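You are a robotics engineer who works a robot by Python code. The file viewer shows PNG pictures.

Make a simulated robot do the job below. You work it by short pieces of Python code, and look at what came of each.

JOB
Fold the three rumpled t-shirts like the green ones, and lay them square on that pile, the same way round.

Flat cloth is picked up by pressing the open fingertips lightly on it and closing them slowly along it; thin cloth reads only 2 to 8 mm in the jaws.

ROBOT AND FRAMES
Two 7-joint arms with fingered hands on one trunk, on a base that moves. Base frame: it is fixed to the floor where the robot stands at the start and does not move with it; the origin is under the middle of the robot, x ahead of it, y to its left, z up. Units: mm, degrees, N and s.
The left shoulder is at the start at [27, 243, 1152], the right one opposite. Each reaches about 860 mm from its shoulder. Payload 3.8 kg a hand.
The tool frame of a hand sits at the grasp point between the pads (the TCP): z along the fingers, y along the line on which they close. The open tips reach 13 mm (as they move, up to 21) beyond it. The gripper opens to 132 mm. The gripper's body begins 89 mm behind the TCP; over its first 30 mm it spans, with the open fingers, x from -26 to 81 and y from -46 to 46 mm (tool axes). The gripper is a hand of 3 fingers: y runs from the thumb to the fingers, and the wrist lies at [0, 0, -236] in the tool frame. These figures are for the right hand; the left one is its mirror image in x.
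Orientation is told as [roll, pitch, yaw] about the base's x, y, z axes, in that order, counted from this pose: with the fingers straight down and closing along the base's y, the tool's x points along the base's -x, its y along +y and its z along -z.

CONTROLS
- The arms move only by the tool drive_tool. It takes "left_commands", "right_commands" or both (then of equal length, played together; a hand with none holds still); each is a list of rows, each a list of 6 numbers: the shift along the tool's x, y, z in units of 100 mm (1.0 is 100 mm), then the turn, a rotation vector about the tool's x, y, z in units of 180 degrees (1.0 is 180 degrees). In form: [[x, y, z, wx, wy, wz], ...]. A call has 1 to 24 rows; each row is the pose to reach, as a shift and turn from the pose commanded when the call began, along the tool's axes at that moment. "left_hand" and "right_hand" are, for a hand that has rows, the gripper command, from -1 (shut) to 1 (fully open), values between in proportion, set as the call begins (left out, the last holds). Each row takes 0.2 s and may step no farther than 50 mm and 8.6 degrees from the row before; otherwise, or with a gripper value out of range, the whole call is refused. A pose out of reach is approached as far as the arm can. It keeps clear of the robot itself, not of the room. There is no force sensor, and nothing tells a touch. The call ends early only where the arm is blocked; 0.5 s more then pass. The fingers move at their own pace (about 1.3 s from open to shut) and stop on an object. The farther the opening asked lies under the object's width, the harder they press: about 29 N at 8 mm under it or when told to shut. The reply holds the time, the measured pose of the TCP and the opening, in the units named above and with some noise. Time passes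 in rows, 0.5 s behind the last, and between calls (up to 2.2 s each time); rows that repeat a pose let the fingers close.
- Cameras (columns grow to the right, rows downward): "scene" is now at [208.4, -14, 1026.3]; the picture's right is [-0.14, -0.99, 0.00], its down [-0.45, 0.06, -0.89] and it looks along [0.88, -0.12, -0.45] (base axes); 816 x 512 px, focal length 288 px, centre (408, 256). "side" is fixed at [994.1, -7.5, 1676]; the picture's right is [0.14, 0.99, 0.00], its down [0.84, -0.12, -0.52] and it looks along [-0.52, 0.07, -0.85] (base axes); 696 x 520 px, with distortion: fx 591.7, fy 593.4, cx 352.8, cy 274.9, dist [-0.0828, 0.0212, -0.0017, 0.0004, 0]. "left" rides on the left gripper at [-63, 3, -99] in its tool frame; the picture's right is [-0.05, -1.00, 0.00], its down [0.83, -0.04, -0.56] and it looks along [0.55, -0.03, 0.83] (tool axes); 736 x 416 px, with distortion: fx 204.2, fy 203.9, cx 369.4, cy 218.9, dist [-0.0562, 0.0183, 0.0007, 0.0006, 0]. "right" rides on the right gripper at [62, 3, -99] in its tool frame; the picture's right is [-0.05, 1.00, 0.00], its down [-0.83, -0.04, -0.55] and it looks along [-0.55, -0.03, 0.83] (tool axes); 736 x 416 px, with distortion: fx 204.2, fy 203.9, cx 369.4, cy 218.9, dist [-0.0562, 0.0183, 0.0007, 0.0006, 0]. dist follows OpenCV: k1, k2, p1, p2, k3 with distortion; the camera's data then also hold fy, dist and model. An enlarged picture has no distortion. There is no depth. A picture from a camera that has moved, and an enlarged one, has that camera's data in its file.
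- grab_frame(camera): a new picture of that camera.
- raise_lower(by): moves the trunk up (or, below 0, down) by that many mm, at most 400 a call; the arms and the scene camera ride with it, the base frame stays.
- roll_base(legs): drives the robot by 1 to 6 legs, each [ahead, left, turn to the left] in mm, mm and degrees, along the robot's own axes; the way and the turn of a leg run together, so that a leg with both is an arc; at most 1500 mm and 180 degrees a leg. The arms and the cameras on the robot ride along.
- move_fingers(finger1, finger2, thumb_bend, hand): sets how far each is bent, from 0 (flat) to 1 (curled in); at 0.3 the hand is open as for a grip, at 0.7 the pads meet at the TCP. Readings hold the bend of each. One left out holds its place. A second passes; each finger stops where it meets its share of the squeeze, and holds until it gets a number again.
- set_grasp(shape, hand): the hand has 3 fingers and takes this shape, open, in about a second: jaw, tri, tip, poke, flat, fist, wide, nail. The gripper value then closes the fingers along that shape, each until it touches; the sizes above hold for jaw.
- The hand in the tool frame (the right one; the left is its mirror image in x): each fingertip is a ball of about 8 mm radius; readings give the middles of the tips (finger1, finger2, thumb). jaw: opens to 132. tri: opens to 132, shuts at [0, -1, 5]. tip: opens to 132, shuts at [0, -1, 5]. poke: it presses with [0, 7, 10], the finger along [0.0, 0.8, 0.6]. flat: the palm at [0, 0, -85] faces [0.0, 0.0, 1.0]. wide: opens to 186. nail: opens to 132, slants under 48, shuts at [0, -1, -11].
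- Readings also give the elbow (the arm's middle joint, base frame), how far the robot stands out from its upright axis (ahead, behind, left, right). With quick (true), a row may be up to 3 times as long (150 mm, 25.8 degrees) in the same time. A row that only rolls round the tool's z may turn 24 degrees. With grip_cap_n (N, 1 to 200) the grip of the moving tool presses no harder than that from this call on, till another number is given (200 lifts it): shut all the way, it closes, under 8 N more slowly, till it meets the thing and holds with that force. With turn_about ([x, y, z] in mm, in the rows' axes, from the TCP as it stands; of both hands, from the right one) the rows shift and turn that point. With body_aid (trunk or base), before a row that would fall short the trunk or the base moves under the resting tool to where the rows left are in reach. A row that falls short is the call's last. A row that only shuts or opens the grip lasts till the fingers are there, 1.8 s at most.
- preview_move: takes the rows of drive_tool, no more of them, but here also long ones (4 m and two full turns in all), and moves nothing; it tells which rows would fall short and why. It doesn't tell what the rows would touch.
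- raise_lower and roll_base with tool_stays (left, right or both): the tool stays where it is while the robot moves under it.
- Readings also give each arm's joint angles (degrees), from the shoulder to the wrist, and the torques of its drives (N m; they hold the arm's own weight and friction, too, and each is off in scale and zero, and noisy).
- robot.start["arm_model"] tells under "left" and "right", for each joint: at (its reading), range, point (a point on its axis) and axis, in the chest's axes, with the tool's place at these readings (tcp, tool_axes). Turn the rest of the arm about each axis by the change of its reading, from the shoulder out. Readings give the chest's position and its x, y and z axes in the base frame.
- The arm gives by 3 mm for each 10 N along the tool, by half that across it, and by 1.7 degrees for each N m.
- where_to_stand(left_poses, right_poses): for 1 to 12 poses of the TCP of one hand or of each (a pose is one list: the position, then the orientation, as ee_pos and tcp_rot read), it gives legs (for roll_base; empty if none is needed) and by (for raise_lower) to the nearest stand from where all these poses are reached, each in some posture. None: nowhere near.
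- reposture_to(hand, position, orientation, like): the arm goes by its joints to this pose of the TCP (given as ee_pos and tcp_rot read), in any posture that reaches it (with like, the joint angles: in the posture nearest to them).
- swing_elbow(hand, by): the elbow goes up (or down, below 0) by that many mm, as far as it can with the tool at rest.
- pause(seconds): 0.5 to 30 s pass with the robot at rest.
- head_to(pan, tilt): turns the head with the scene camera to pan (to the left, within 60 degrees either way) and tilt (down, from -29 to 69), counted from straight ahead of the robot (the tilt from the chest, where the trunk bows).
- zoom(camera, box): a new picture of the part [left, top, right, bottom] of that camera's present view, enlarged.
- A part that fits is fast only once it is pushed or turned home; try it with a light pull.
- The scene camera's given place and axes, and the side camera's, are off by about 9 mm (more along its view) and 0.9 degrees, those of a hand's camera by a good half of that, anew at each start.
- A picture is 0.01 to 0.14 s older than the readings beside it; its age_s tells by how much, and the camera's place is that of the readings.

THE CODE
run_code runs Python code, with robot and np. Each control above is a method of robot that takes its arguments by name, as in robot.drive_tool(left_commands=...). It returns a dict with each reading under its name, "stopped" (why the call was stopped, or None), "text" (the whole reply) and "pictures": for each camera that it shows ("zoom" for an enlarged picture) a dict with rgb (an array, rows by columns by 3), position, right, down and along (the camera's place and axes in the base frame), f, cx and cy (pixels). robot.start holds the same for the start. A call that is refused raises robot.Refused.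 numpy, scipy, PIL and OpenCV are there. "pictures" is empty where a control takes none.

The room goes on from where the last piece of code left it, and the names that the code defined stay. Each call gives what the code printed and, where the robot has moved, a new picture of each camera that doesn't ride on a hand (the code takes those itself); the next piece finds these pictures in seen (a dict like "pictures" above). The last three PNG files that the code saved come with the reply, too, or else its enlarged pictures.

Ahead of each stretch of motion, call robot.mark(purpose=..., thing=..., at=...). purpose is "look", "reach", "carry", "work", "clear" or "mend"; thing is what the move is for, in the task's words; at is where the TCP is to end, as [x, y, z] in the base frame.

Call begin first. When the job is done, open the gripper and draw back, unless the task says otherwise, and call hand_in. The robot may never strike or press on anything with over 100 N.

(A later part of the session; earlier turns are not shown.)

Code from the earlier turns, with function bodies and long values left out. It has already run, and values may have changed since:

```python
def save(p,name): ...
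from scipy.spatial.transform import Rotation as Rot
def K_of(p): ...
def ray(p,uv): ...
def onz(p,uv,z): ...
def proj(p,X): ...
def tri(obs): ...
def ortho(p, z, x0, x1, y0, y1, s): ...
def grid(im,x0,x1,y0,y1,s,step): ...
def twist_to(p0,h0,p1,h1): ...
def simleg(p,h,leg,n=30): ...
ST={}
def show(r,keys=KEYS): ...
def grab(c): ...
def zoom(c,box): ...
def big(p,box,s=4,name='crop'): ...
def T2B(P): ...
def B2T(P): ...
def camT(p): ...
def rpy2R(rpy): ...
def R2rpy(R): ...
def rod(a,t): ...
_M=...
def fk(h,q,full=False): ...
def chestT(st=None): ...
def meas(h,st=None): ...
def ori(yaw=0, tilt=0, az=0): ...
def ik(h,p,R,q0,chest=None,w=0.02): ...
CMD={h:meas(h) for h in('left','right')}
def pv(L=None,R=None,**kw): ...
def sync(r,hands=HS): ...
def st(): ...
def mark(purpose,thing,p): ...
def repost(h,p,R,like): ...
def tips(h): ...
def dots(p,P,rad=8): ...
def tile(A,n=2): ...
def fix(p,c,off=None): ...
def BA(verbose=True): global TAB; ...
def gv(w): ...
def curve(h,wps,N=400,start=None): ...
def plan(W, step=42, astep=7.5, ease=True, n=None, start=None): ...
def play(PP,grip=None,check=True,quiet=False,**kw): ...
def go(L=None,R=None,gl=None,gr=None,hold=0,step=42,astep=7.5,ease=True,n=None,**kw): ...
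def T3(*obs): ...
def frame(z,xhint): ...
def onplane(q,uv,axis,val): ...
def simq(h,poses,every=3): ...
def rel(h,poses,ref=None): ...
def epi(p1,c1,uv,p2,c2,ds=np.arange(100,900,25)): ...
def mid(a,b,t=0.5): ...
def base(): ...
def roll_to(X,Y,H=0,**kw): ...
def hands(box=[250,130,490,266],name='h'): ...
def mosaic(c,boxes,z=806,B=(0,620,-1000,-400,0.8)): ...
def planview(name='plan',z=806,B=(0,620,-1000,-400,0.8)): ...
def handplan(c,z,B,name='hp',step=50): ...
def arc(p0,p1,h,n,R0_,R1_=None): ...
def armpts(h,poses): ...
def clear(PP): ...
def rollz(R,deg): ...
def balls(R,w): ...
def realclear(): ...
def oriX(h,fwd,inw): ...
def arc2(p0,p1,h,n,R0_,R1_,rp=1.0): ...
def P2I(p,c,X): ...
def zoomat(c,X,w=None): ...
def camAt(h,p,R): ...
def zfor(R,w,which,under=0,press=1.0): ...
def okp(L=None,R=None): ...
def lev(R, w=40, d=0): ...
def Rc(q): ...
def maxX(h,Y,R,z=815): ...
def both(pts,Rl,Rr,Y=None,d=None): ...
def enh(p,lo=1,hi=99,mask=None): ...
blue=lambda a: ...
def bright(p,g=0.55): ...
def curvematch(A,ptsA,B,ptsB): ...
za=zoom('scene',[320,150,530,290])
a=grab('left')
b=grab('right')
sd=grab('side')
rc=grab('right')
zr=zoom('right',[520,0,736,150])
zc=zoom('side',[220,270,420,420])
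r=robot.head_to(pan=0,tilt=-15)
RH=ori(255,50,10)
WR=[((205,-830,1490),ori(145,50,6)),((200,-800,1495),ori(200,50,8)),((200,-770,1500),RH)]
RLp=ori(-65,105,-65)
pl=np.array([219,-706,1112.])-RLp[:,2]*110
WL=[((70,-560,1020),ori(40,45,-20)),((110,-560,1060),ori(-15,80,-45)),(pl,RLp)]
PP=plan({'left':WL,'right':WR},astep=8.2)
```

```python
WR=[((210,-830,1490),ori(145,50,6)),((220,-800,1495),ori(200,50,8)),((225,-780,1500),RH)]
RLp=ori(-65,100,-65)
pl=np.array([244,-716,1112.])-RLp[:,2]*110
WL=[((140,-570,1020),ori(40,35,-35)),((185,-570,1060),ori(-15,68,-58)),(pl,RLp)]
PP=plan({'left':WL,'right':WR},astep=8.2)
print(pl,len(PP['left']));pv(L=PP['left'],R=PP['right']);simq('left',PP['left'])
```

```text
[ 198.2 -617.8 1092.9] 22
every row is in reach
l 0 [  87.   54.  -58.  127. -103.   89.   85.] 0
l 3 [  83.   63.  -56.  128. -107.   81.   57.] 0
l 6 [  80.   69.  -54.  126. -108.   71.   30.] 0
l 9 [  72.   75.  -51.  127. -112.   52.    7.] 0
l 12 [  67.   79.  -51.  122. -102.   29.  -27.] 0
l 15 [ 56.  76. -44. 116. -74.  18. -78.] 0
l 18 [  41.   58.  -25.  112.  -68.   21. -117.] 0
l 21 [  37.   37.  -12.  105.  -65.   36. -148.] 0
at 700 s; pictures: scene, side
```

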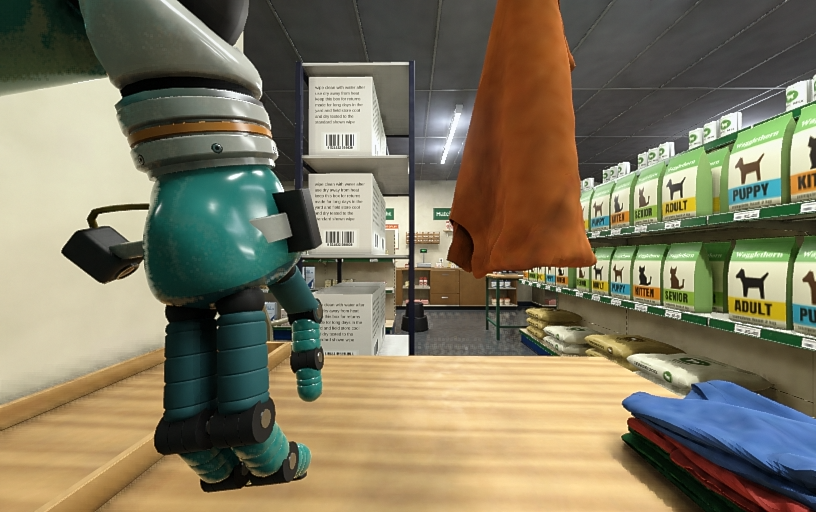

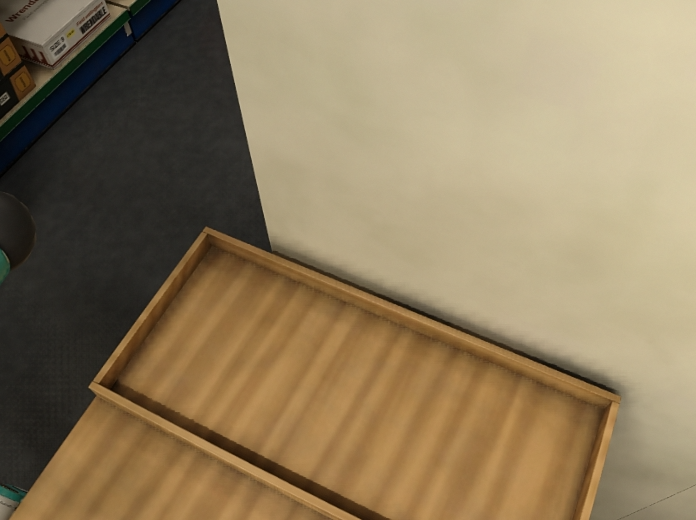

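```python
mark('reach','orange t-shirt (right sleeve)',(244,-740,1112))
for h in PP: PP[h]+=[PP[h][-1]]*2
play(PP,{'left':36})
a=grab('left');b=grab('right')
save({'rgb':np.vstack([a['rgb'],b['rgb']])},'hc')
```

```text
left [ 199.8 -615.6 1093.3] err [1.5 2.2 0.4] z [ 0.4 -0.9  0.2] w 35.5 q [  38.   39.  -14.  104.  -61.   34. -151.]
right [ 226.6 -778.1 1501.9] err [1.6 1.9 1.9] z [ 0.8  0.1 -0.6] w 0.1 q [ 151.   46.  -81.   51.  -83.   88. -124.]
t 706.5 base [-341.5 -688.3] 0.4 chest [-341.3 -690.2 1166.6] stopped None
at 707 s; pictures: scene, side, hc.png
```

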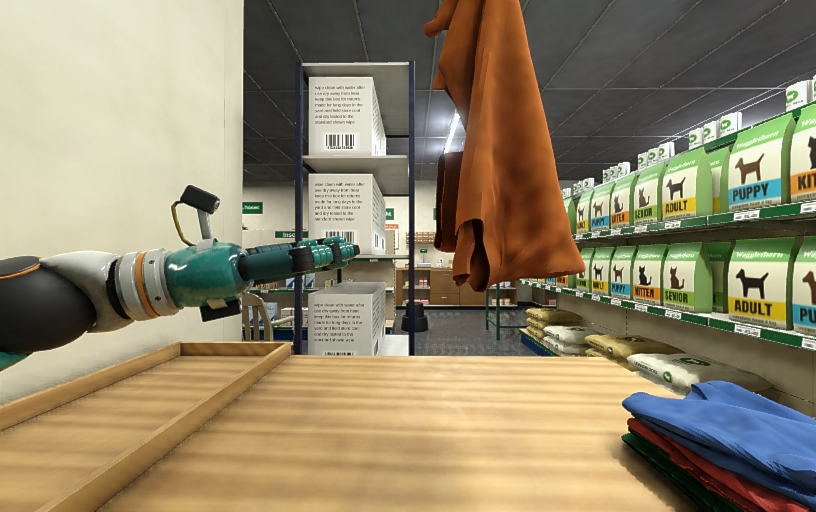

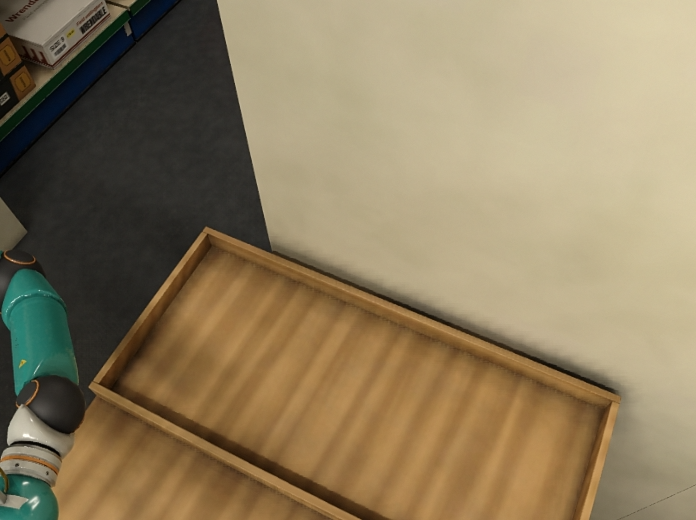

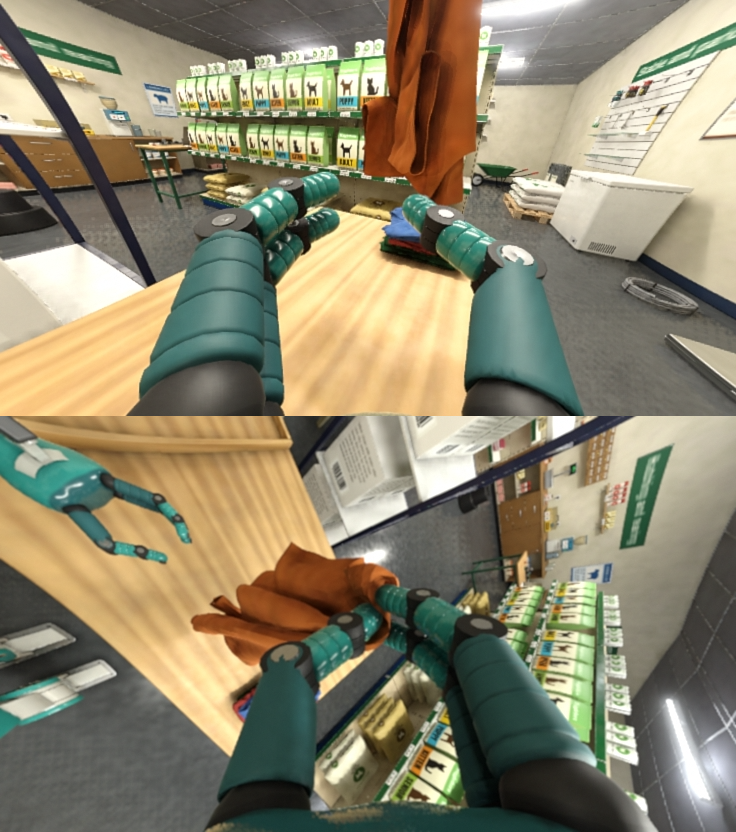

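```python
za=zoom('scene',[400,130,640,300]);save({'rgb':bright(za) if not isinstance(bright(za),dict) else bright(za)['rgb']},'za')
zl=zoom('left',[290,30,560,215]);save({'rgb':bright(zl) if not isinstance(bright(zl),dict) else bright(zl)['rgb']},'zl')
zr=zoom('right',[170,100,420,270]);save({'rgb':bright(zr) if not isinstance(bright(zr),dict) else bright(zr)['rgb']},'zr')
```

```text
at 707 s; pictures: za.png, zl.png, zr.png
```

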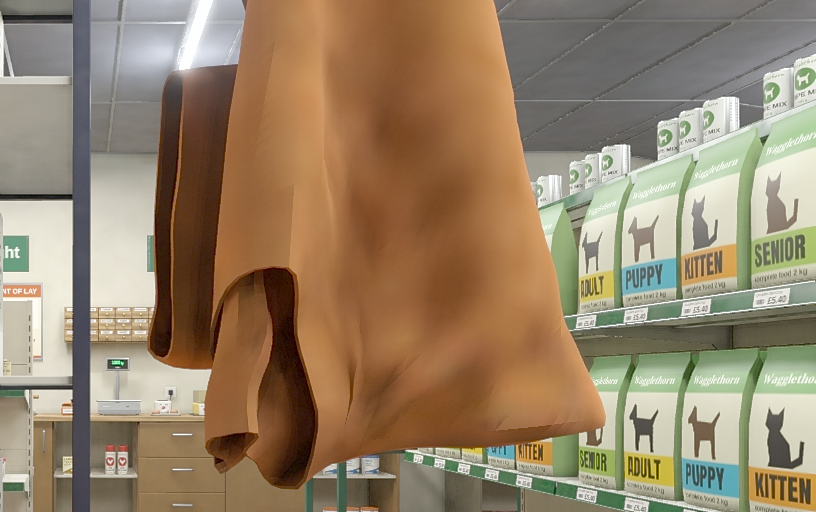

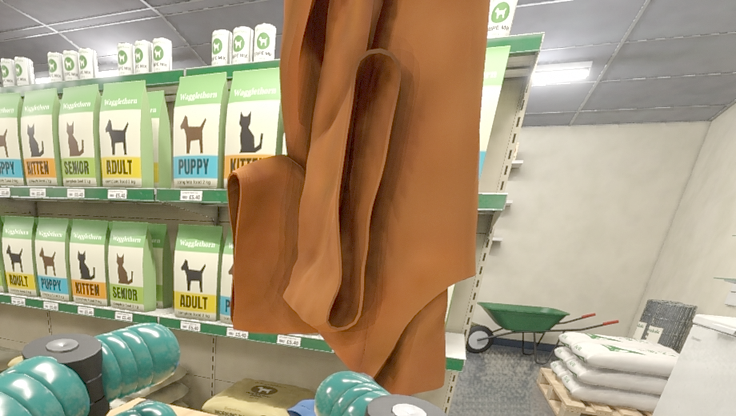

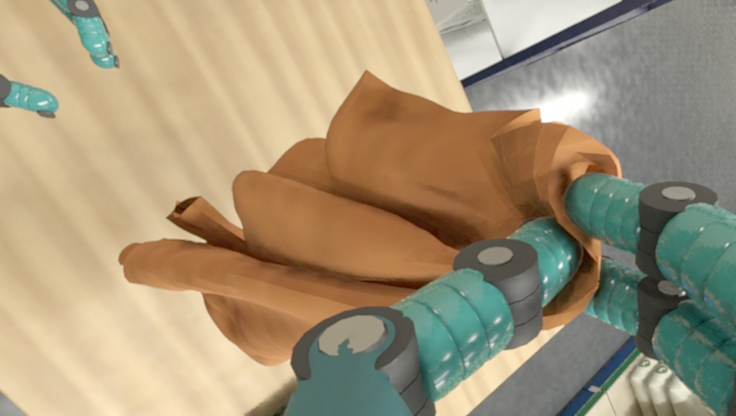

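```python
for nm,a_,b_ in [('mid cuff top',(172,70),(378,50)),('mid cuff bottom',(160,360),(335,330)),('left cuff top',(172,70),(230,175)),('left cuff bottom',(160,360),(232,328)),('neck top',(275,268),(475,275)),('neck bottom',(290,488),(440,390)),('tip',(220,472),(380,400)),('right corner',(605,425),(300,335))]:
    print(nm,T3((za,'scene',a_),(zl,'left',b_)))
for uv in [(366,71),(120,262),(175,210),(240,175),(320,140),(270,365)]:
    print(uv,[onz(fix(zr,'right'),uv,z).round() for z in (1080,1200,1300)])
```

```text
mid cuff top (array([ 201.3, -727. , 1203.8]), [10.2, 13.2])
mid cuff bottom (array([ 202.8, -721.1, 1096.3]), [5.1, 4.3])
left cuff top (array([ 251.5, -728.7, 1189.9]), [82.7, 87.5])
left cuff bottom (array([ 256.8, -725.1, 1094. ]), [13.7, 11.9])
neck top (array([ 149. , -752.8, 1123.6]), [6.5, 5.0])
neck bottom (array([ 151.9, -759.1, 1059.8]), [12.8, 7.8])
tip (array([ 179.2, -740.2, 1058.5]), [0.8, 0.5])
right corner (array([ 280.2, -932. , 1059.2]), [23.6, 11.6])
(366, 71) [array([ 415., -673., 1080.]), array([ 353., -687., 1200.]), array([ 301., -698., 1300.])]
(120, 262) [array([ 147., -743., 1080.]), array([ 149., -740., 1200.]), array([ 150., -738., 1300.])]
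(175, 210) [array([ 200., -723., 1080.]), array([ 189., -725., 1200.]), array([ 179., -727., 1300.])]
(240, 175) [array([ 257., -718., 1080.]), array([ 232., -721., 1200.]), array([ 212., -724., 1300.])]
(320, 140) [array([ 336., -716., 1080.]), array([ 293., -720., 1200.]), array([ 256., -723., 1300.])]
(270, 365) [array([ 185., -877., 1080.]), array([ 178., -843., 1200.]), array([ 171., -814., 1300.])]
at 707 s; pictures: none, as the robot has not moved
```

```python
def rz(a): return Rot.from_euler('z',a,degrees=True).as_matrix()
for a,pp in [(60,(170,-790,1500)),(80,(130,-790,1500)),(90,(110,-790,1500)),(100,(90,-790,1490))]:
    Rn=rz(a)@RH
    PP=plan({'right':[(pp,Rn)]});print(a);pv(R=PP['right']);simq('right',PP['right'],6)
```

```text
60
right hand would fall short: row 9, 10 (row 9: joint 7 at its end (1 is at the shoulder); short by 5.0 mm and 5.0 degrees; another posture of the arm reaches the last pose; with body_aid the robot looks for a place from which the rows are in reach)
r 0 [ 151.   48.  -80.   52.  -81.   87. -126.] 0
r 6 [ 141.   54.  -64.   46.  -62.   92. -166.] 0
r 9 [ 133.   42.  -21.   34.  -90.  111. -169.] 37
80
right hand would fall short: row 9, 10, 11, 12 (row 9: joint 7 at its end (1 is at the shoulder); short by 7.0 mm and 5.0 degrees; no clear posture reaches the last pose from here; it does with the base 100.0 mm ahead and 0.0 to the left; it does with the tool turned by [10.0, -1.0, -11.0] degrees about the base axes; with body_aid the robot looks for a place from which the rows are in reach)
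r 0 [ 151.   48.  -80.   53.  -81.   87. -127.] 0
r 6 [ 141.   55.  -62.   48.  -60.   93. -167.] 0
r 11 [ 134.   42.  -19.   26.  -79.  112. -169.] 90
90
right hand would fall short: row 10, 11, 12, 13, 14 (row 10: joint 7 at its end (1 is at the shoulder); short by 8.0 mm and 7.0 degrees; no clear posture reaches the last pose from here; it does with the base 100.0 mm ahead and 0.0 to the left; it does with the tool turned by [18.0, 22.0, -10.0] degrees about the base axes; with body_aid the robot looks for a place from which the rows are in reach)
r 0 [ 151.   48.  -80.   53.  -81.   87. -126.] 0
r 6 [ 141.   56.  -63.   51.  -61.   91. -164.] 0
r 12 [ 134.   41.  -17.   24.  -76.  112. -169.] 107
r 13 [ 134.   41.  -16.   23.  -75.  112. -169.] 118
100
right hand would fall short: row 10, 11, 12, 13, 14, 15 (row 10: joint 7 at its end (1 is at the shoulder); short by 8.0 mm and 6.0 degrees; no clear posture reaches the last pose from here; it does with the base 100.0 mm ahead and 0.0 to the left; it does with the tool turned by [14.0, 25.0, -10.0] degrees about the base axes; with body_aid the robot looks for a place from which the rows are in reach)
r 0 [ 151.   48.  -80.   53.  -81.   87. -126.] 0
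r 6 [ 140.   57.  -63.   53.  -60.   91. -164.] 0
r 12 [ 132.   41.  -16.   27.  -73.  112. -169.] 108
r 14 [ 133.   39.  -12.   22.  -70.  112. -169.] 144
at 707 s; pictures: scene, side
```

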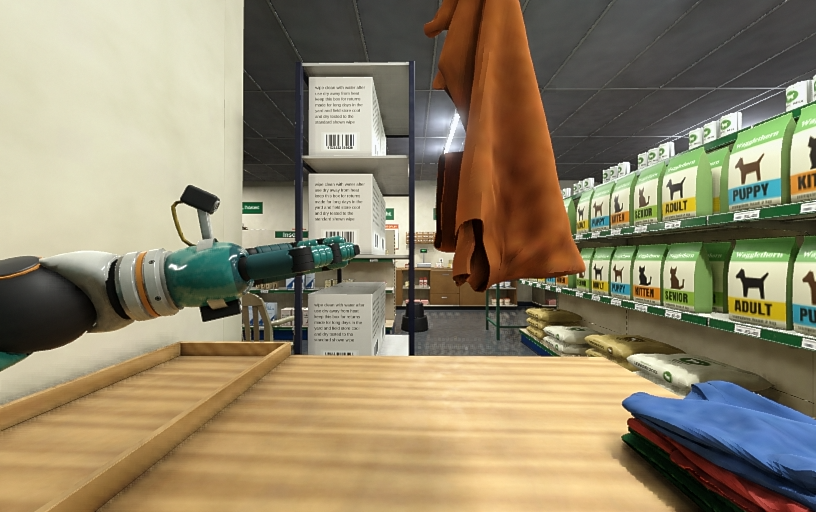

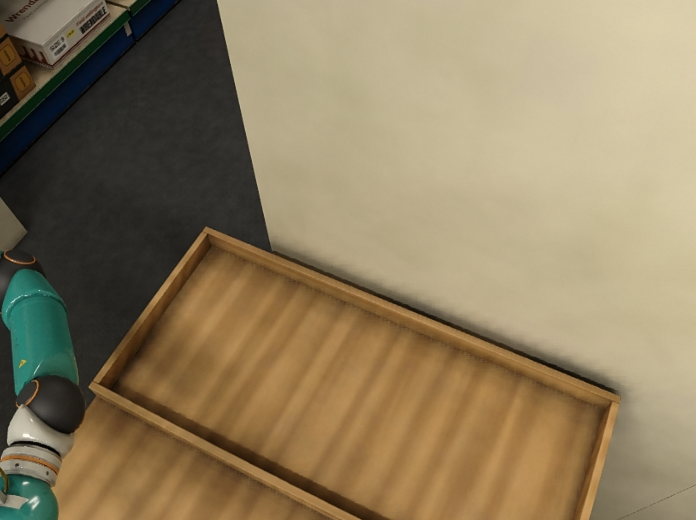

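```python
q0=np.array(ST['right_joint angles'])
for az in (80,95,110):
  for tl in (55,68,80):
    for rho in (180,200,220):
        Rn=ori(az+rho,tl,az);pp=(170,-740,1490)
        PP=plan({'right':[(pp,Rn)]});q=q0.copy()
        for p_,R_ in PP['right']: q,e=ik('right',p_,R_,q)
        print(az,tl,rho,q.round(),round(e))
```

```text
80 55 180 [ 139.   45.  -62.   30.  -46.   98. -126.] 0
80 55 200 [ 138.   45.  -61.   30.  -47.   98. -146.] 0
80 55 220 [ 137.   45.  -57.   30.  -50.   99. -165.] 0
80 68 180 [ 128.   57.  -57.   53.  -39.   79. -121.] 0
80 68 200 [ 127.   56.  -55.   53.  -41.   79. -141.] 0
80 68 220 [ 126.   55.  -51.   53.  -44.   81. -159.] 0
80 80 180 [ 118.   63.  -52.   67.  -34.   63. -122.] 0
80 80 200 [ 117.   62.  -49.   67.  -37.   64. -141.] 0
80 80 220 [ 115.   60.  -44.   67.  -41.   66. -159.] 0
95 55 180 [ 141.   40.  -78.   16.  -25.  106. -142.] 21
95 55 200 [ 141.   35.  -58.    5.  -45.  112. -164.] 20
95 55 220 [ 132.   35.  -13.   21.  -84.  112. -169.] 45
95 68 180 [ 136.   38.  -57.   11.  -35.  106. -142.] 1
95 68 200 [ 135.   38.  -54.   11.  -38.  106. -162.] 1
95 68 220 [ 128.   34.    3.   22.  -90.  110. -169.] 16
95 80 180 [ 121.   51.  -48.   43.  -28.   85. -135.] 0
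95 80 200 [ 120.   50.  -45.   43.  -31.   85. -154.] 0
95 80 220 [ 116.   45.  -26.   43.  -48.   90. -169.] 0
110 55 180 [ 140.   35.  -86.    5.  -12.  112. -153.] 48
110 55 200 [ 139.   34.  -57.    5.  -40.  112. -169.] 48
110 55 220 [ 129.   35.  -11.   22.  -77.  112. -169.] 82
110 68 180 [ 135.   35.  -74.    5.  -12.  112. -150.] 32
110 68 200 [ 134.   35.  -53.    5.  -32.  112. -169.] 32
110 68 220 [ 125.   33.    4.   22.  -82.  112. -169.] 64
110 80 180 [ 131.   40.  -87.   16.   11.  105. -151.] 18
110 80 200 [ 131.   34.  -48.    5.  -27.  112. -168.] 16
110 80 220 [ 121.   29.   20.   24.  -87.  112. -169.] 49
at 707 s; pictures: none, as the robot has not moved
```

```python
RH2=ori(297,74,102)
RL2=ori(-76,90,-76)
PP=plan({'right':[((175,-770,1495),ori(272,62,55)),((115,-760,1490),RH2)],'left':[((170,-590,1097),mid(RLp,RL2)),((130,-580,1100),RL2)]},astep=7)
pv(L=PP['left'],R=PP['right']);simq('right',PP['right'],5);simq('left',PP['left'],5)
for h in PP: PP[h]+=[PP[h][-1]]*3
play(PP)
a=grab('left');b=grab('right')
save({'rgb':np.vstack([a['rgb'],b['rgb']])},'hc')
```

```text
every row is in reach
r 0 [ 150.   49.  -80.   53.  -81.   87. -124.] 0
r 5 [ 136.   65.  -64.   69.  -58.   72. -131.] 0
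r 10 [ 125.   58.  -52.   52.  -32.   87. -146.] 0
r 12 [ 123.   55.  -49.   48.  -25.   93. -148.] 0
l 0 [  38.   40.  -14.  105.  -61.   34. -151.] 0
l 5 [  37.   47.  -12.  107.  -57.   41. -149.] 0
l 10 [  35.   52.  -11.  110.  -54.   45. -147.] 0
l 12 [  35.   53.  -10.  111.  -53.   46. -146.] 0
left [ 133.1 -576.8 1100.2] err [3.1 3.2 0.2] z [ 0.2 -1.   0. ] w 35.5 q [  34.   52.  -10.  110.  -53.   47. -147.]
right [ 115.3 -759.4 1489.6] err [ 0.3  0.6 -0.4] z [-0.2  0.9 -0.3] w 0.1 q [ 122.   54.  -49.   48.  -25.   92. -149.]
t 710.2 base [-341.5 -688.3] 0.4 chest [-342.2 -689.8 1169.8] stopped None
at 711 s; pictures: scene, side, hc.png
```

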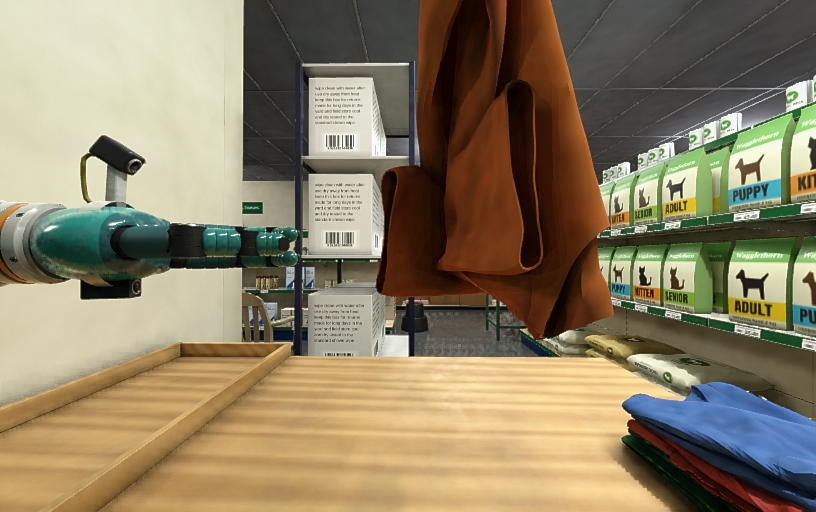

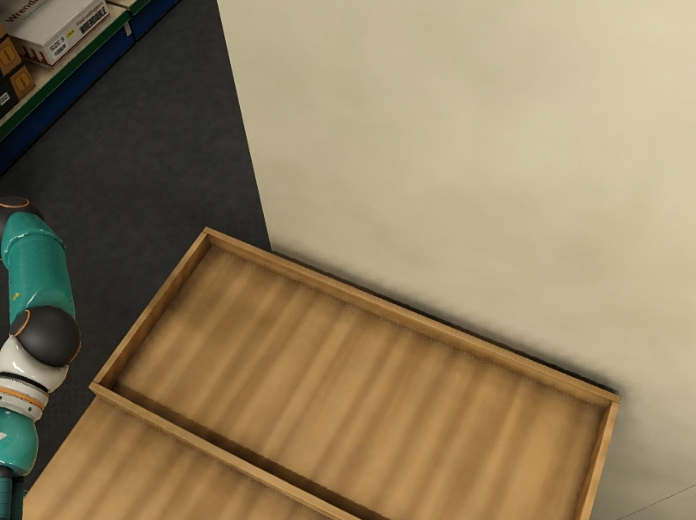

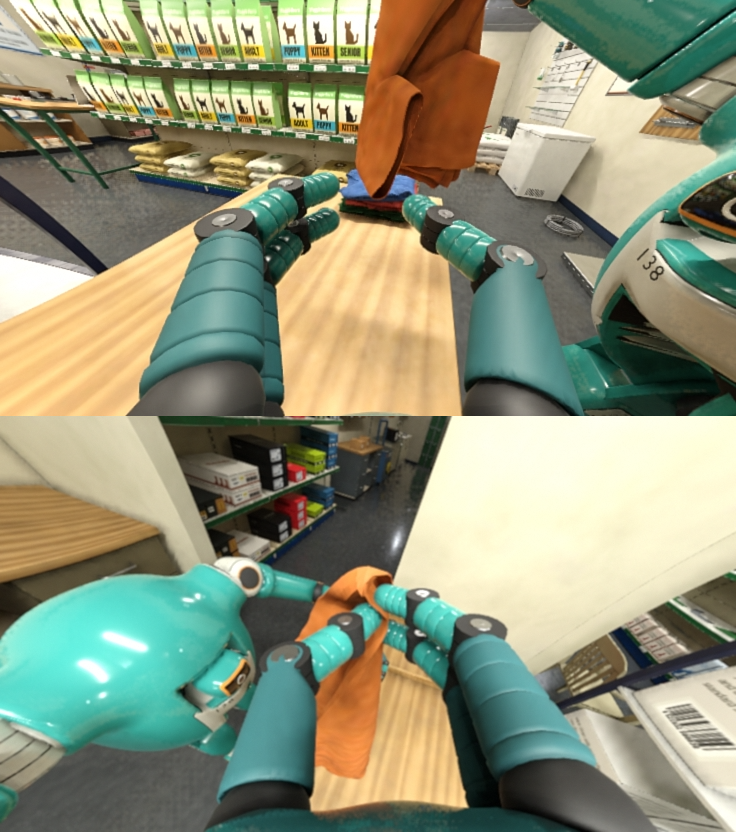

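```python
za=zoom('scene',[330,150,530,320]);save({'rgb':bright(za) if not isinstance(bright(za),dict) else bright(za)['rgb']},'za')
zl=zoom('left',[280,60,520,215]);save({'rgb':bright(zl) if not isinstance(bright(zl),dict) else bright(zl)['rgb']},'zl')
```

```text
at 715 s; pictures: za.png, zl.png
```

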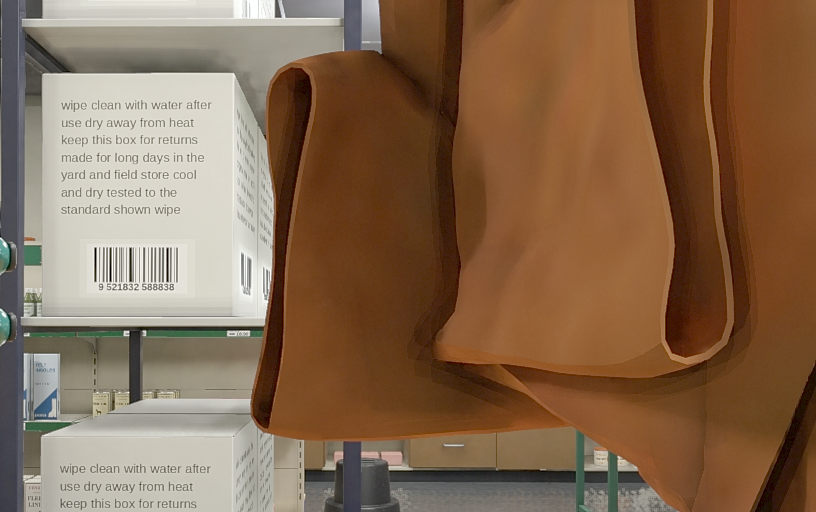

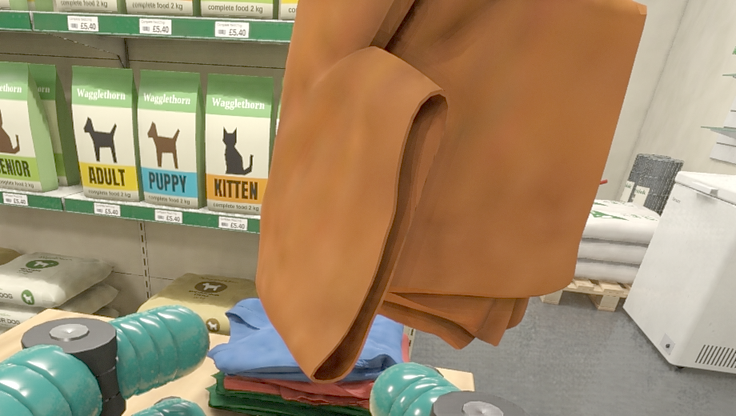

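```python
cb=T3((za,'scene',(265,432)),(zl,'left',(326,382)));ct=T3((za,'scene',(295,60)),(zl,'left',(440,92)));print(cb,ct)
print('underarm',T3((za,'scene',(380,51)),(zl,'left',(375,47))))
sh=curvematch((za,'scene'),[(320,440),(380,438),(450,433),(530,428)],(zl,'left'),[(312,380),(285,340),(262,303),(256,280),(260,230)])
print('cuff mid',T3((za,'scene',(272,215)),(zl,'left',(395,215))),T3((za,'scene',(287,260)),(zl,'left',(405,235))))
print(tips('left'))
```

```text
(array([ 136.7, -665.2, 1058.9]), [0.2, 0.1]) (array([ 111.7, -676.2, 1161. ]), [10.1, 10.5])
underarm (array([ 136.2, -700.2, 1172.1]), [6.0, 6.3])
(320, 440) [ 148.9 -681.4 1054.9] 0.2 0.28
(380, 438) [ 159.4 -700.6 1054.1] 0.0 0.76
(450, 433) [ 173.2 -725.2 1054.1] 0.4 1.37
(530, 428) [ 189.9 -756.  1053.7] 0.2 1.99
cuff mid (array([ 120. , -669. , 1122.8]), [1.5, 1.4]) (array([ 115.9, -674.2, 1112.7]), [12.3, 10.5])
[[ 159.4 -576.3 1111.8]
 [ 159.7 -576.3 1088.7]
 [ 108.7 -587.3 1101.1]]
at 715 s; pictures: none, as the robot has not moved
```

```python
s_=np.array([0.5,-0.866,0.]);c_=np.array([-0.22,-0.1,0.97]);c_-=s_*(c_@s_);c_/=np.linalg.norm(c_);n_=np.cross(c_,s_);print(n_)
cor=np.array([138,-665,1056.])
for el in (15,25,35):
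    z_=np.cos(np.radians(el))*s_+np.sin(np.radians(el))*c_
    RG=np.c_[np.cross(n_,z_),n_,z_];pG=cor+38*s_+23*c_
    PP=plan({'left':[(pG-75*z_,RG),(pG,RG)]});print(el,pG,pG-236*z_);pv(L=PP['left']);simq('left',PP['left'],9)
```

```text
[0.8 0.5 0.2]
15 [ 152.2 -700.7 1078.3] [  51.  -495.9 1019. ]
every row is in reach
l 0 [  31.   50.  -10.  112.  -56.   45. -149.] 0
l 6 [  33.   27.  -21.  112.  -80.   25. -159.] 0
25 [ 152.2 -700.7 1078.3] [  66.1 -503.4  981.5]
left hand would fall short: row 5, 6, 7 (row 5: joint 7 at its end (1 is at the shoulder); short by 13.0 mm and 2.0 degrees; another posture of the arm reaches the last pose; with body_aid the robot looks for a place from which the rows are in reach)
l 0 [  31.   48.   -9.  111.  -55.   46. -151.] 0
l 6 [  28.  -11.    9.  105.  -90.   63. -169.] 19
35 [ 152.2 -700.7 1078.3] [  83.8 -517.   946.9]
left hand would fall short: row 5, 6, 7, 8, 9 (row 5: joint 7 at its end (1 is at the shoulder); short by 4.0 mm and 2.0 degrees; another posture of the arm reaches the last pose; with body_aid the robot looks for a place from which the rows are in reach)
l 0 [  31.   48.   -9.  110.  -55.   47. -151.] 0
l 8 [  32.  -20.   22.   97.  -87.   76. -169.] 55
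at 719 s; pictures: scene, side
```

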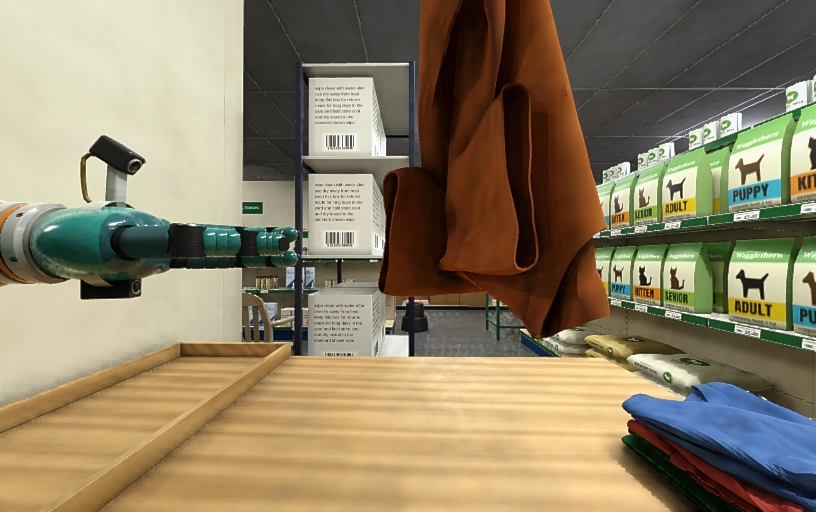

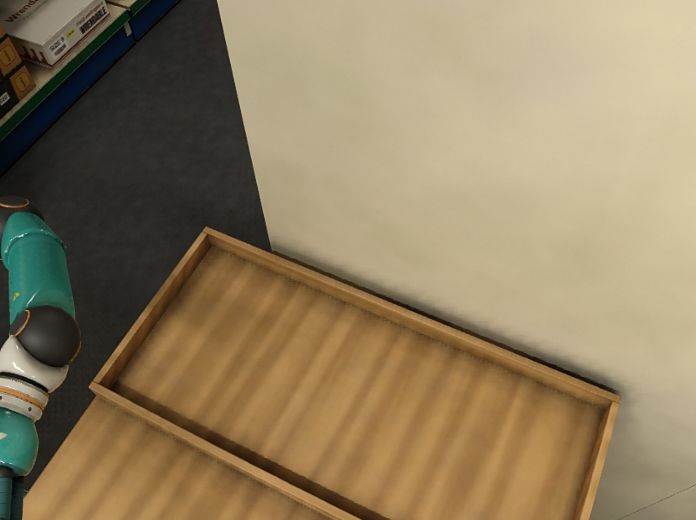

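```python
el=16
z_=np.cos(np.radians(el))*s_+np.sin(np.radians(el))*c_
RG=np.c_[np.cross(n_,z_),n_,z_];pG=cor+38*s_+23*c_+np.array([0,-2,0])
mark('reach','orange t-shirt (right sleeve)',pG)
go(L=[(pG-90*z_+np.array([8,0,12]),mid(RL2,RG,0.7)),(pG-55*z_,RG)],gl=40,hold=2)
zl=zoom('left',[260,90,500,290]);save(zl,'zl')
za=zoom('scene',[300,170,500,340]);save(za,'za')
```

```text
left [ 129.9 -653.8 1064.4] err [1.  1.3 0.8] z [ 0.4 -0.9  0.3] w 38.6 q [  25.   28.  -13.  116.  -71.   31. -168.]
right [ 115.3 -759.5 1489.7] err [ 0.3  0.5 -0.3] z [-0.2  0.9 -0.3] w 0.1 q [ 123.   54.  -49.   48.  -26.   92. -148.]
t 721.0 base [-341.5 -688.3] 0.4 chest [-341.3 -689.3 1167. ] stopped None
at 722 s; pictures: scene, side, zl.png, za.png
```

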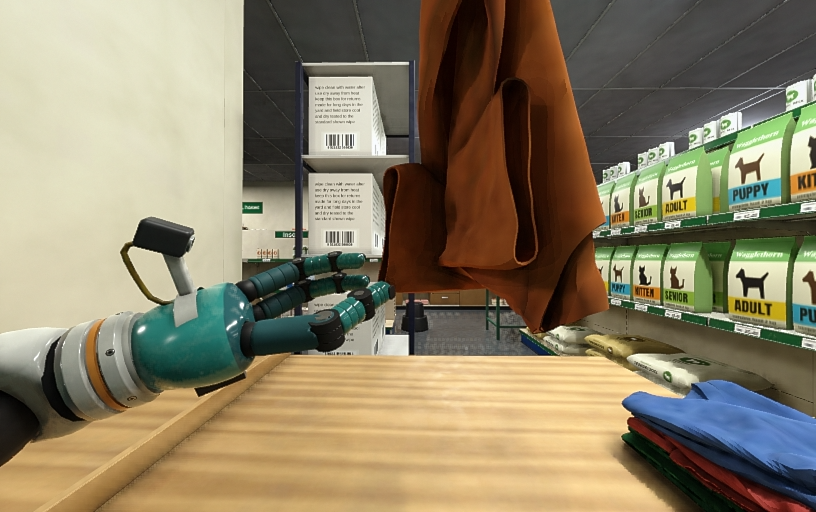

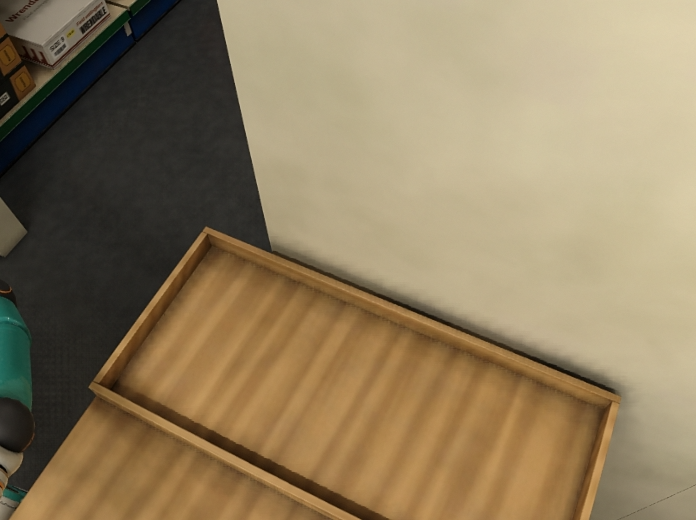

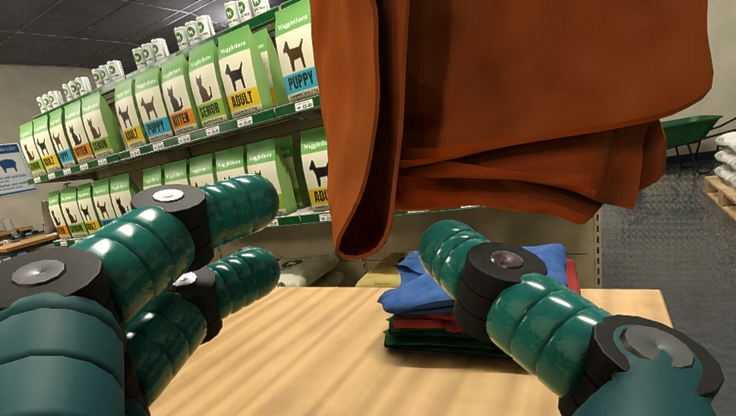

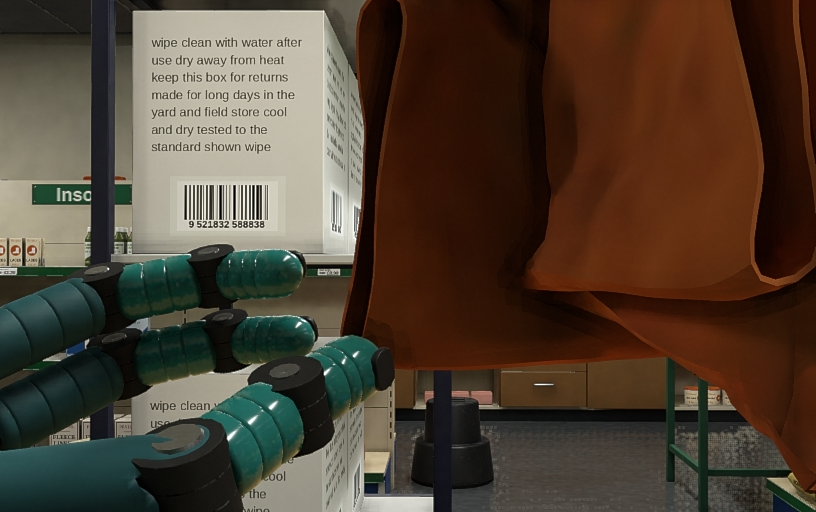

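```python
pG2=pG+np.array([-1,-1,-1])
go(L=[(pG2,RG)],n=4,hold=1,quiet=True)
go(L=[(pG2,RG)],gl=0,n=1,hold=4,grip_cap_n=16)
zl=zoom('left',[260,90,500,290]);save(zl,'zl')
za=zoom('scene',[300,170,500,340]);save(za,'za')
```

```text
left [ 151.7 -701.1 1076.3] err [ 0.5  2.6 -1. ] z [ 0.4 -0.9  0.3] w 0.1 q [  33.   26.  -20.  112.  -78.   25. -162.]
right [ 115.3 -759.2 1489.6] err [ 0.3  0.8 -0.4] z [-0.2  0.9 -0.3] w 0.1 q [ 123.   54.  -49.   48.  -25.   92. -148.]
t 725.6 base [-341.5 -688.3] 0.4 chest [-341.4 -689.2 1167. ] stopped None
at 726 s; pictures: scene, side, zl.png, za.png
```

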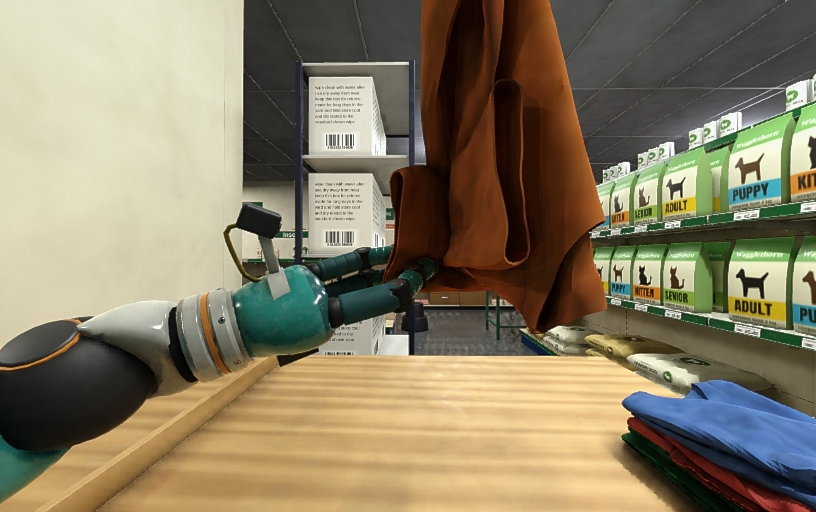

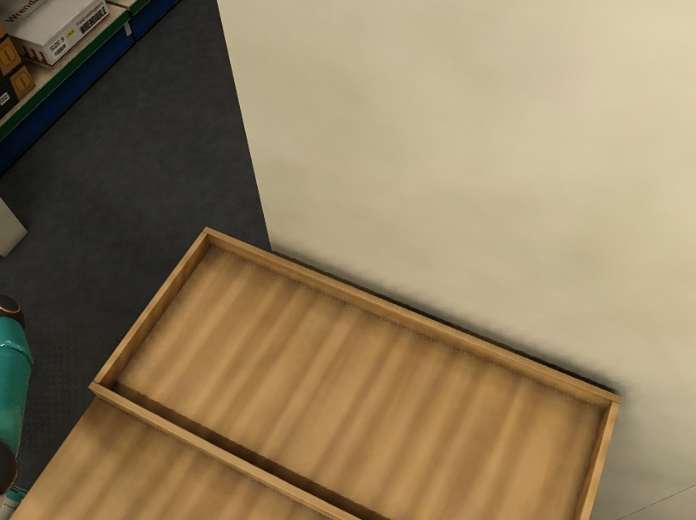

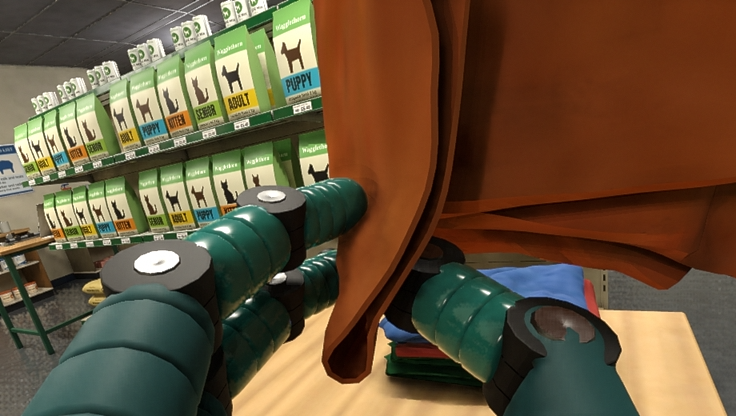

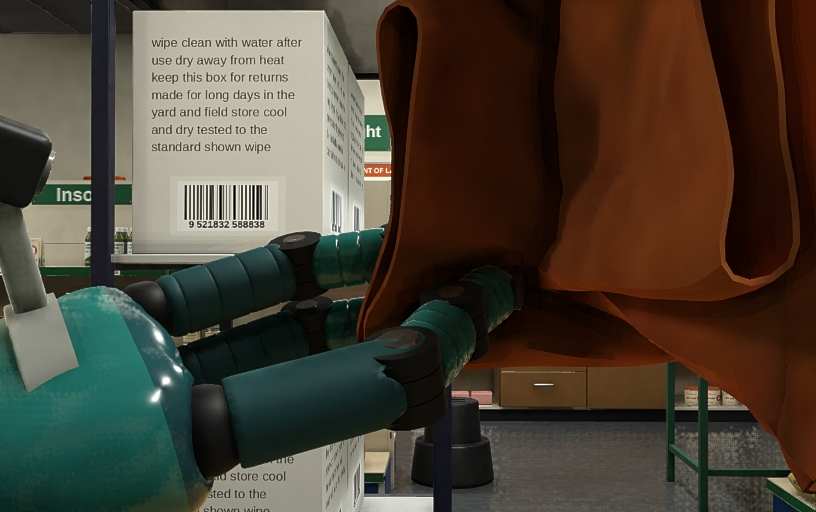

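```python
mark('carry','orange t-shirt',(195,-630,1480))
WL=[((165,-620,1190),ori(-55,88,-58)),((185,-575,1340),ori(-40,70,-52)),((198,-590,1480),ori(-15,56,-40))]
WR=[((135,-850,1450),ori(280,70,90)),((170,-890,1350),ori(262,60,80)),((195,-860,1215),ori(252,50,72))]
PP=plan({'left':WL,'right':WR},step=34)
pv(L=PP['left'],R=PP['right']);simq('left',PP['left'],4);simq('right',PP['right'],4);clear(PP)
print([int(np.linalg.norm(a[0]-b[0])) for a,b in zip(PP['left'],PP['right'])])
play(PP)
a=grab('left');b=grab('right')
save({'rgb':np.vstack([a['rgb'],b['rgb']])},'hc')
```

```text
every row is in reach
l 0 [  37.   36.  -25.  115.  -79.   17. -152.] 0
l 4 [  85.   84.  -67.  125.  -46.   -3. -124.] 0
l 8 [ 142.   88. -107.  111.  -39.   20. -100.] 0
l 12 [ 159.   72. -110.   84.  -43.   50.  -71.] 0
l 14 [ 161.   63. -109.   68.  -41.   62.  -67.] 0
r 0 [ 122.   57.  -49.   49.  -26.   93. -147.] 0
r 4 [ 117.   69.  -52.   58.  -27.   90. -143.] 0
r 8 [ 112.   77.  -57.   67.  -32.   86. -138.] 0
r 12 [ 105.   81.  -63.   83.  -40.   72. -133.] 0
r 14 [ 103.   80.  -66.   89.  -44.   66. -129.] 0
arm axis distance [401, 389, 375, 361, 347, 334, 325, 319, 317, 315, 317, 327, 340, 337, 338]
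[408, 391, 375, 361, 347, 334, 325, 319, 317, 315, 317, 327, 344, 365, 378]
left [ 199.7 -585.7 1477.6] err [ 1.7  4.3 -2.4] z [ 0.6 -0.5 -0.6] w 0.1 q [124.  52. -32.  68. -93.  94. -54.]
right [ 196.5 -858.1 1214.5] err [ 1.5  1.9 -0.5] z [ 0.2  0.7 -0.7] w 0.1 q [ 102.   80.  -64.   88.  -46.   67. -128.]
t 729.9 base [-341.5 -688.3] 0.4 chest [-341.9 -689.1 1167.4] stopped None
at 731 s; pictures: scene, side, hc.png
```

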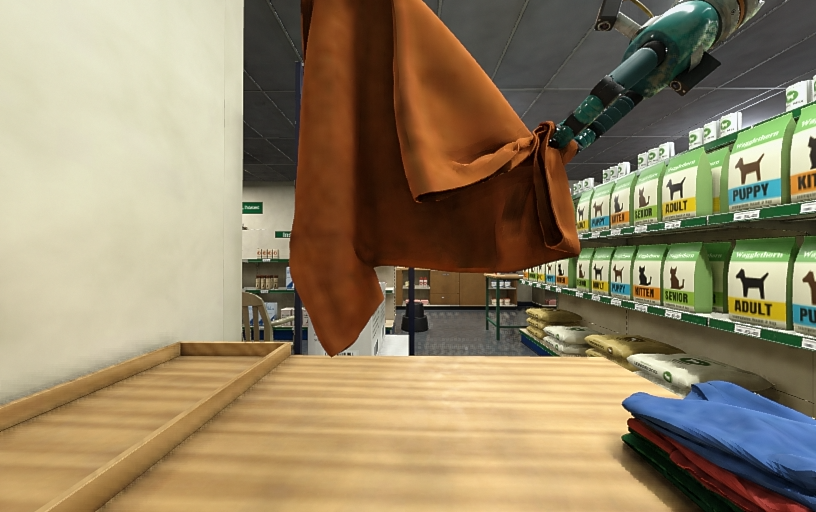

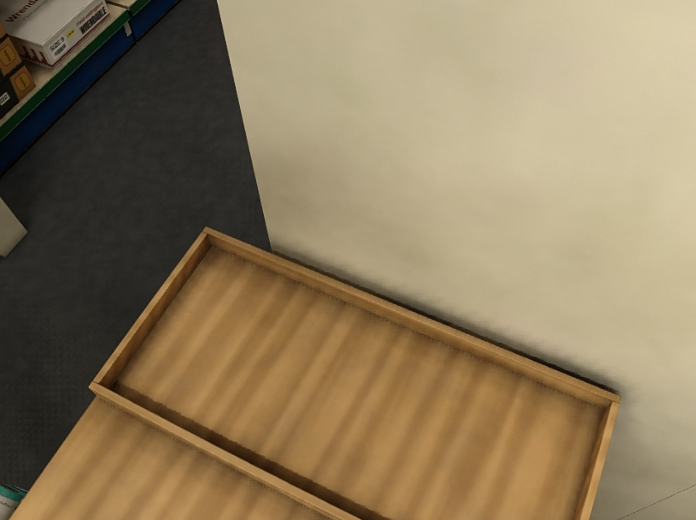

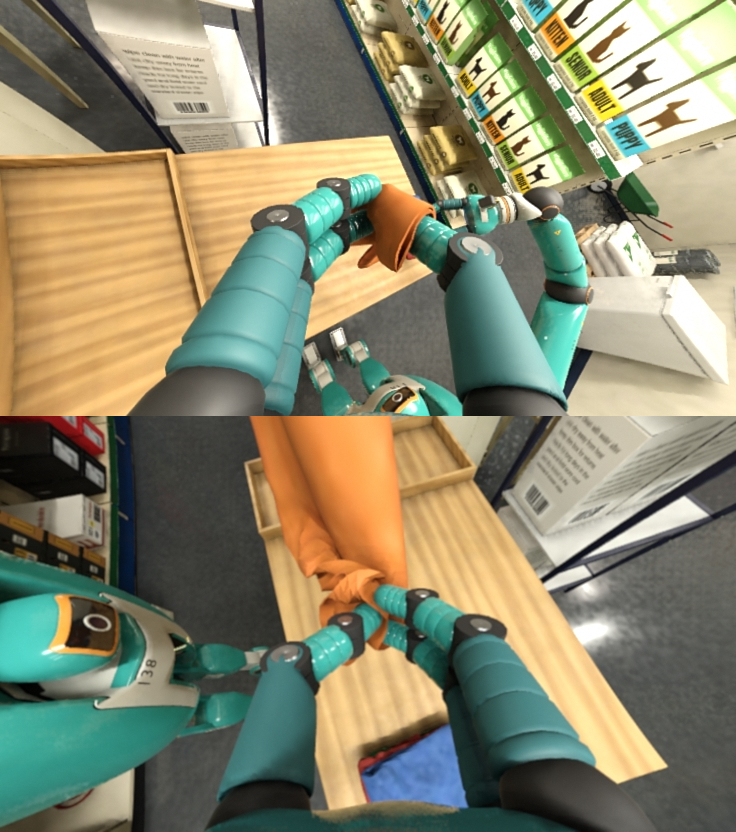

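```python
mark('clear','orange t-shirt (hem)',(170,-900,1200))
go(R=[((195,-858,1213),ori(252,46,72))],gr=40,n=2,hold=2,quiet=True)
go(R=[((185,-895,1228),ori(252,48,72))],n=3,quiet=True)
a=grab('right');save(a,'hr0');s0=grab('scene');save(s0,'s0')
```

```text
at 737 s; pictures: scene, side, hr0.png, s0.png
```

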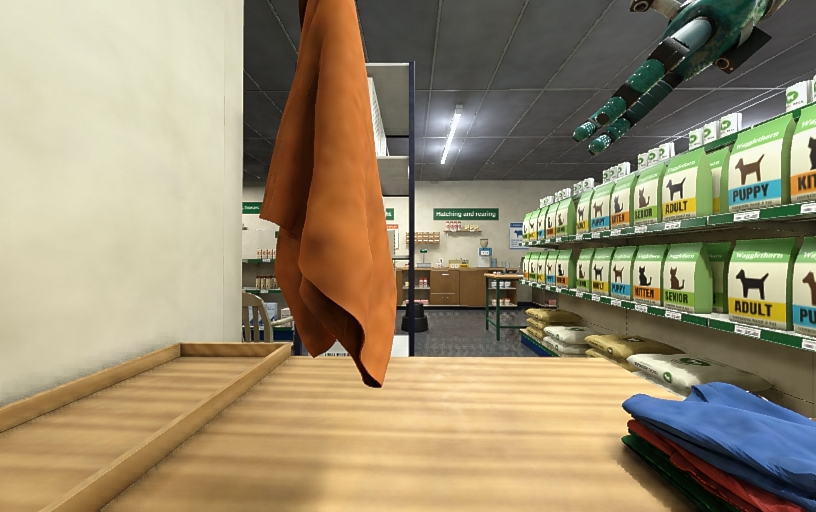

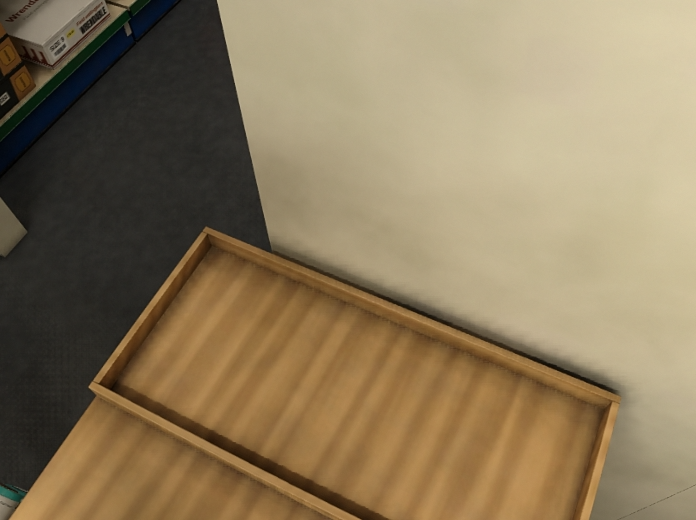

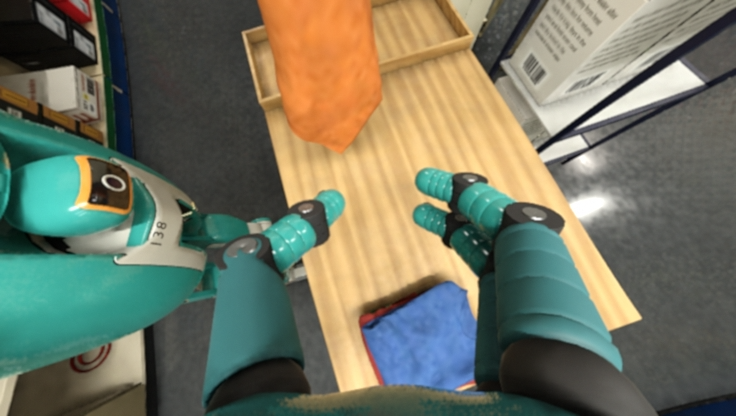

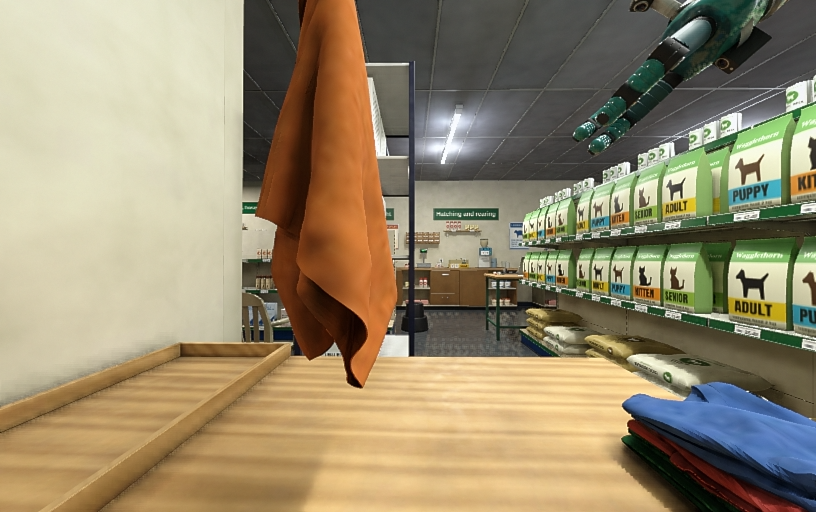

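```python
s0=zoom('scene',[100,0,620,400]);save({'rgb':bright(s0) if not isinstance(bright(s0),dict) else bright(s0)['rgb']},'s0')
zl=zoom('left',[280,130,520,330]);save(zl,'zl')
zr=zoom('right',[200,0,460,170]);save(zr,'zr')
```

```text
at 740 s; pictures: s0.png, zl.png, zr.png
```

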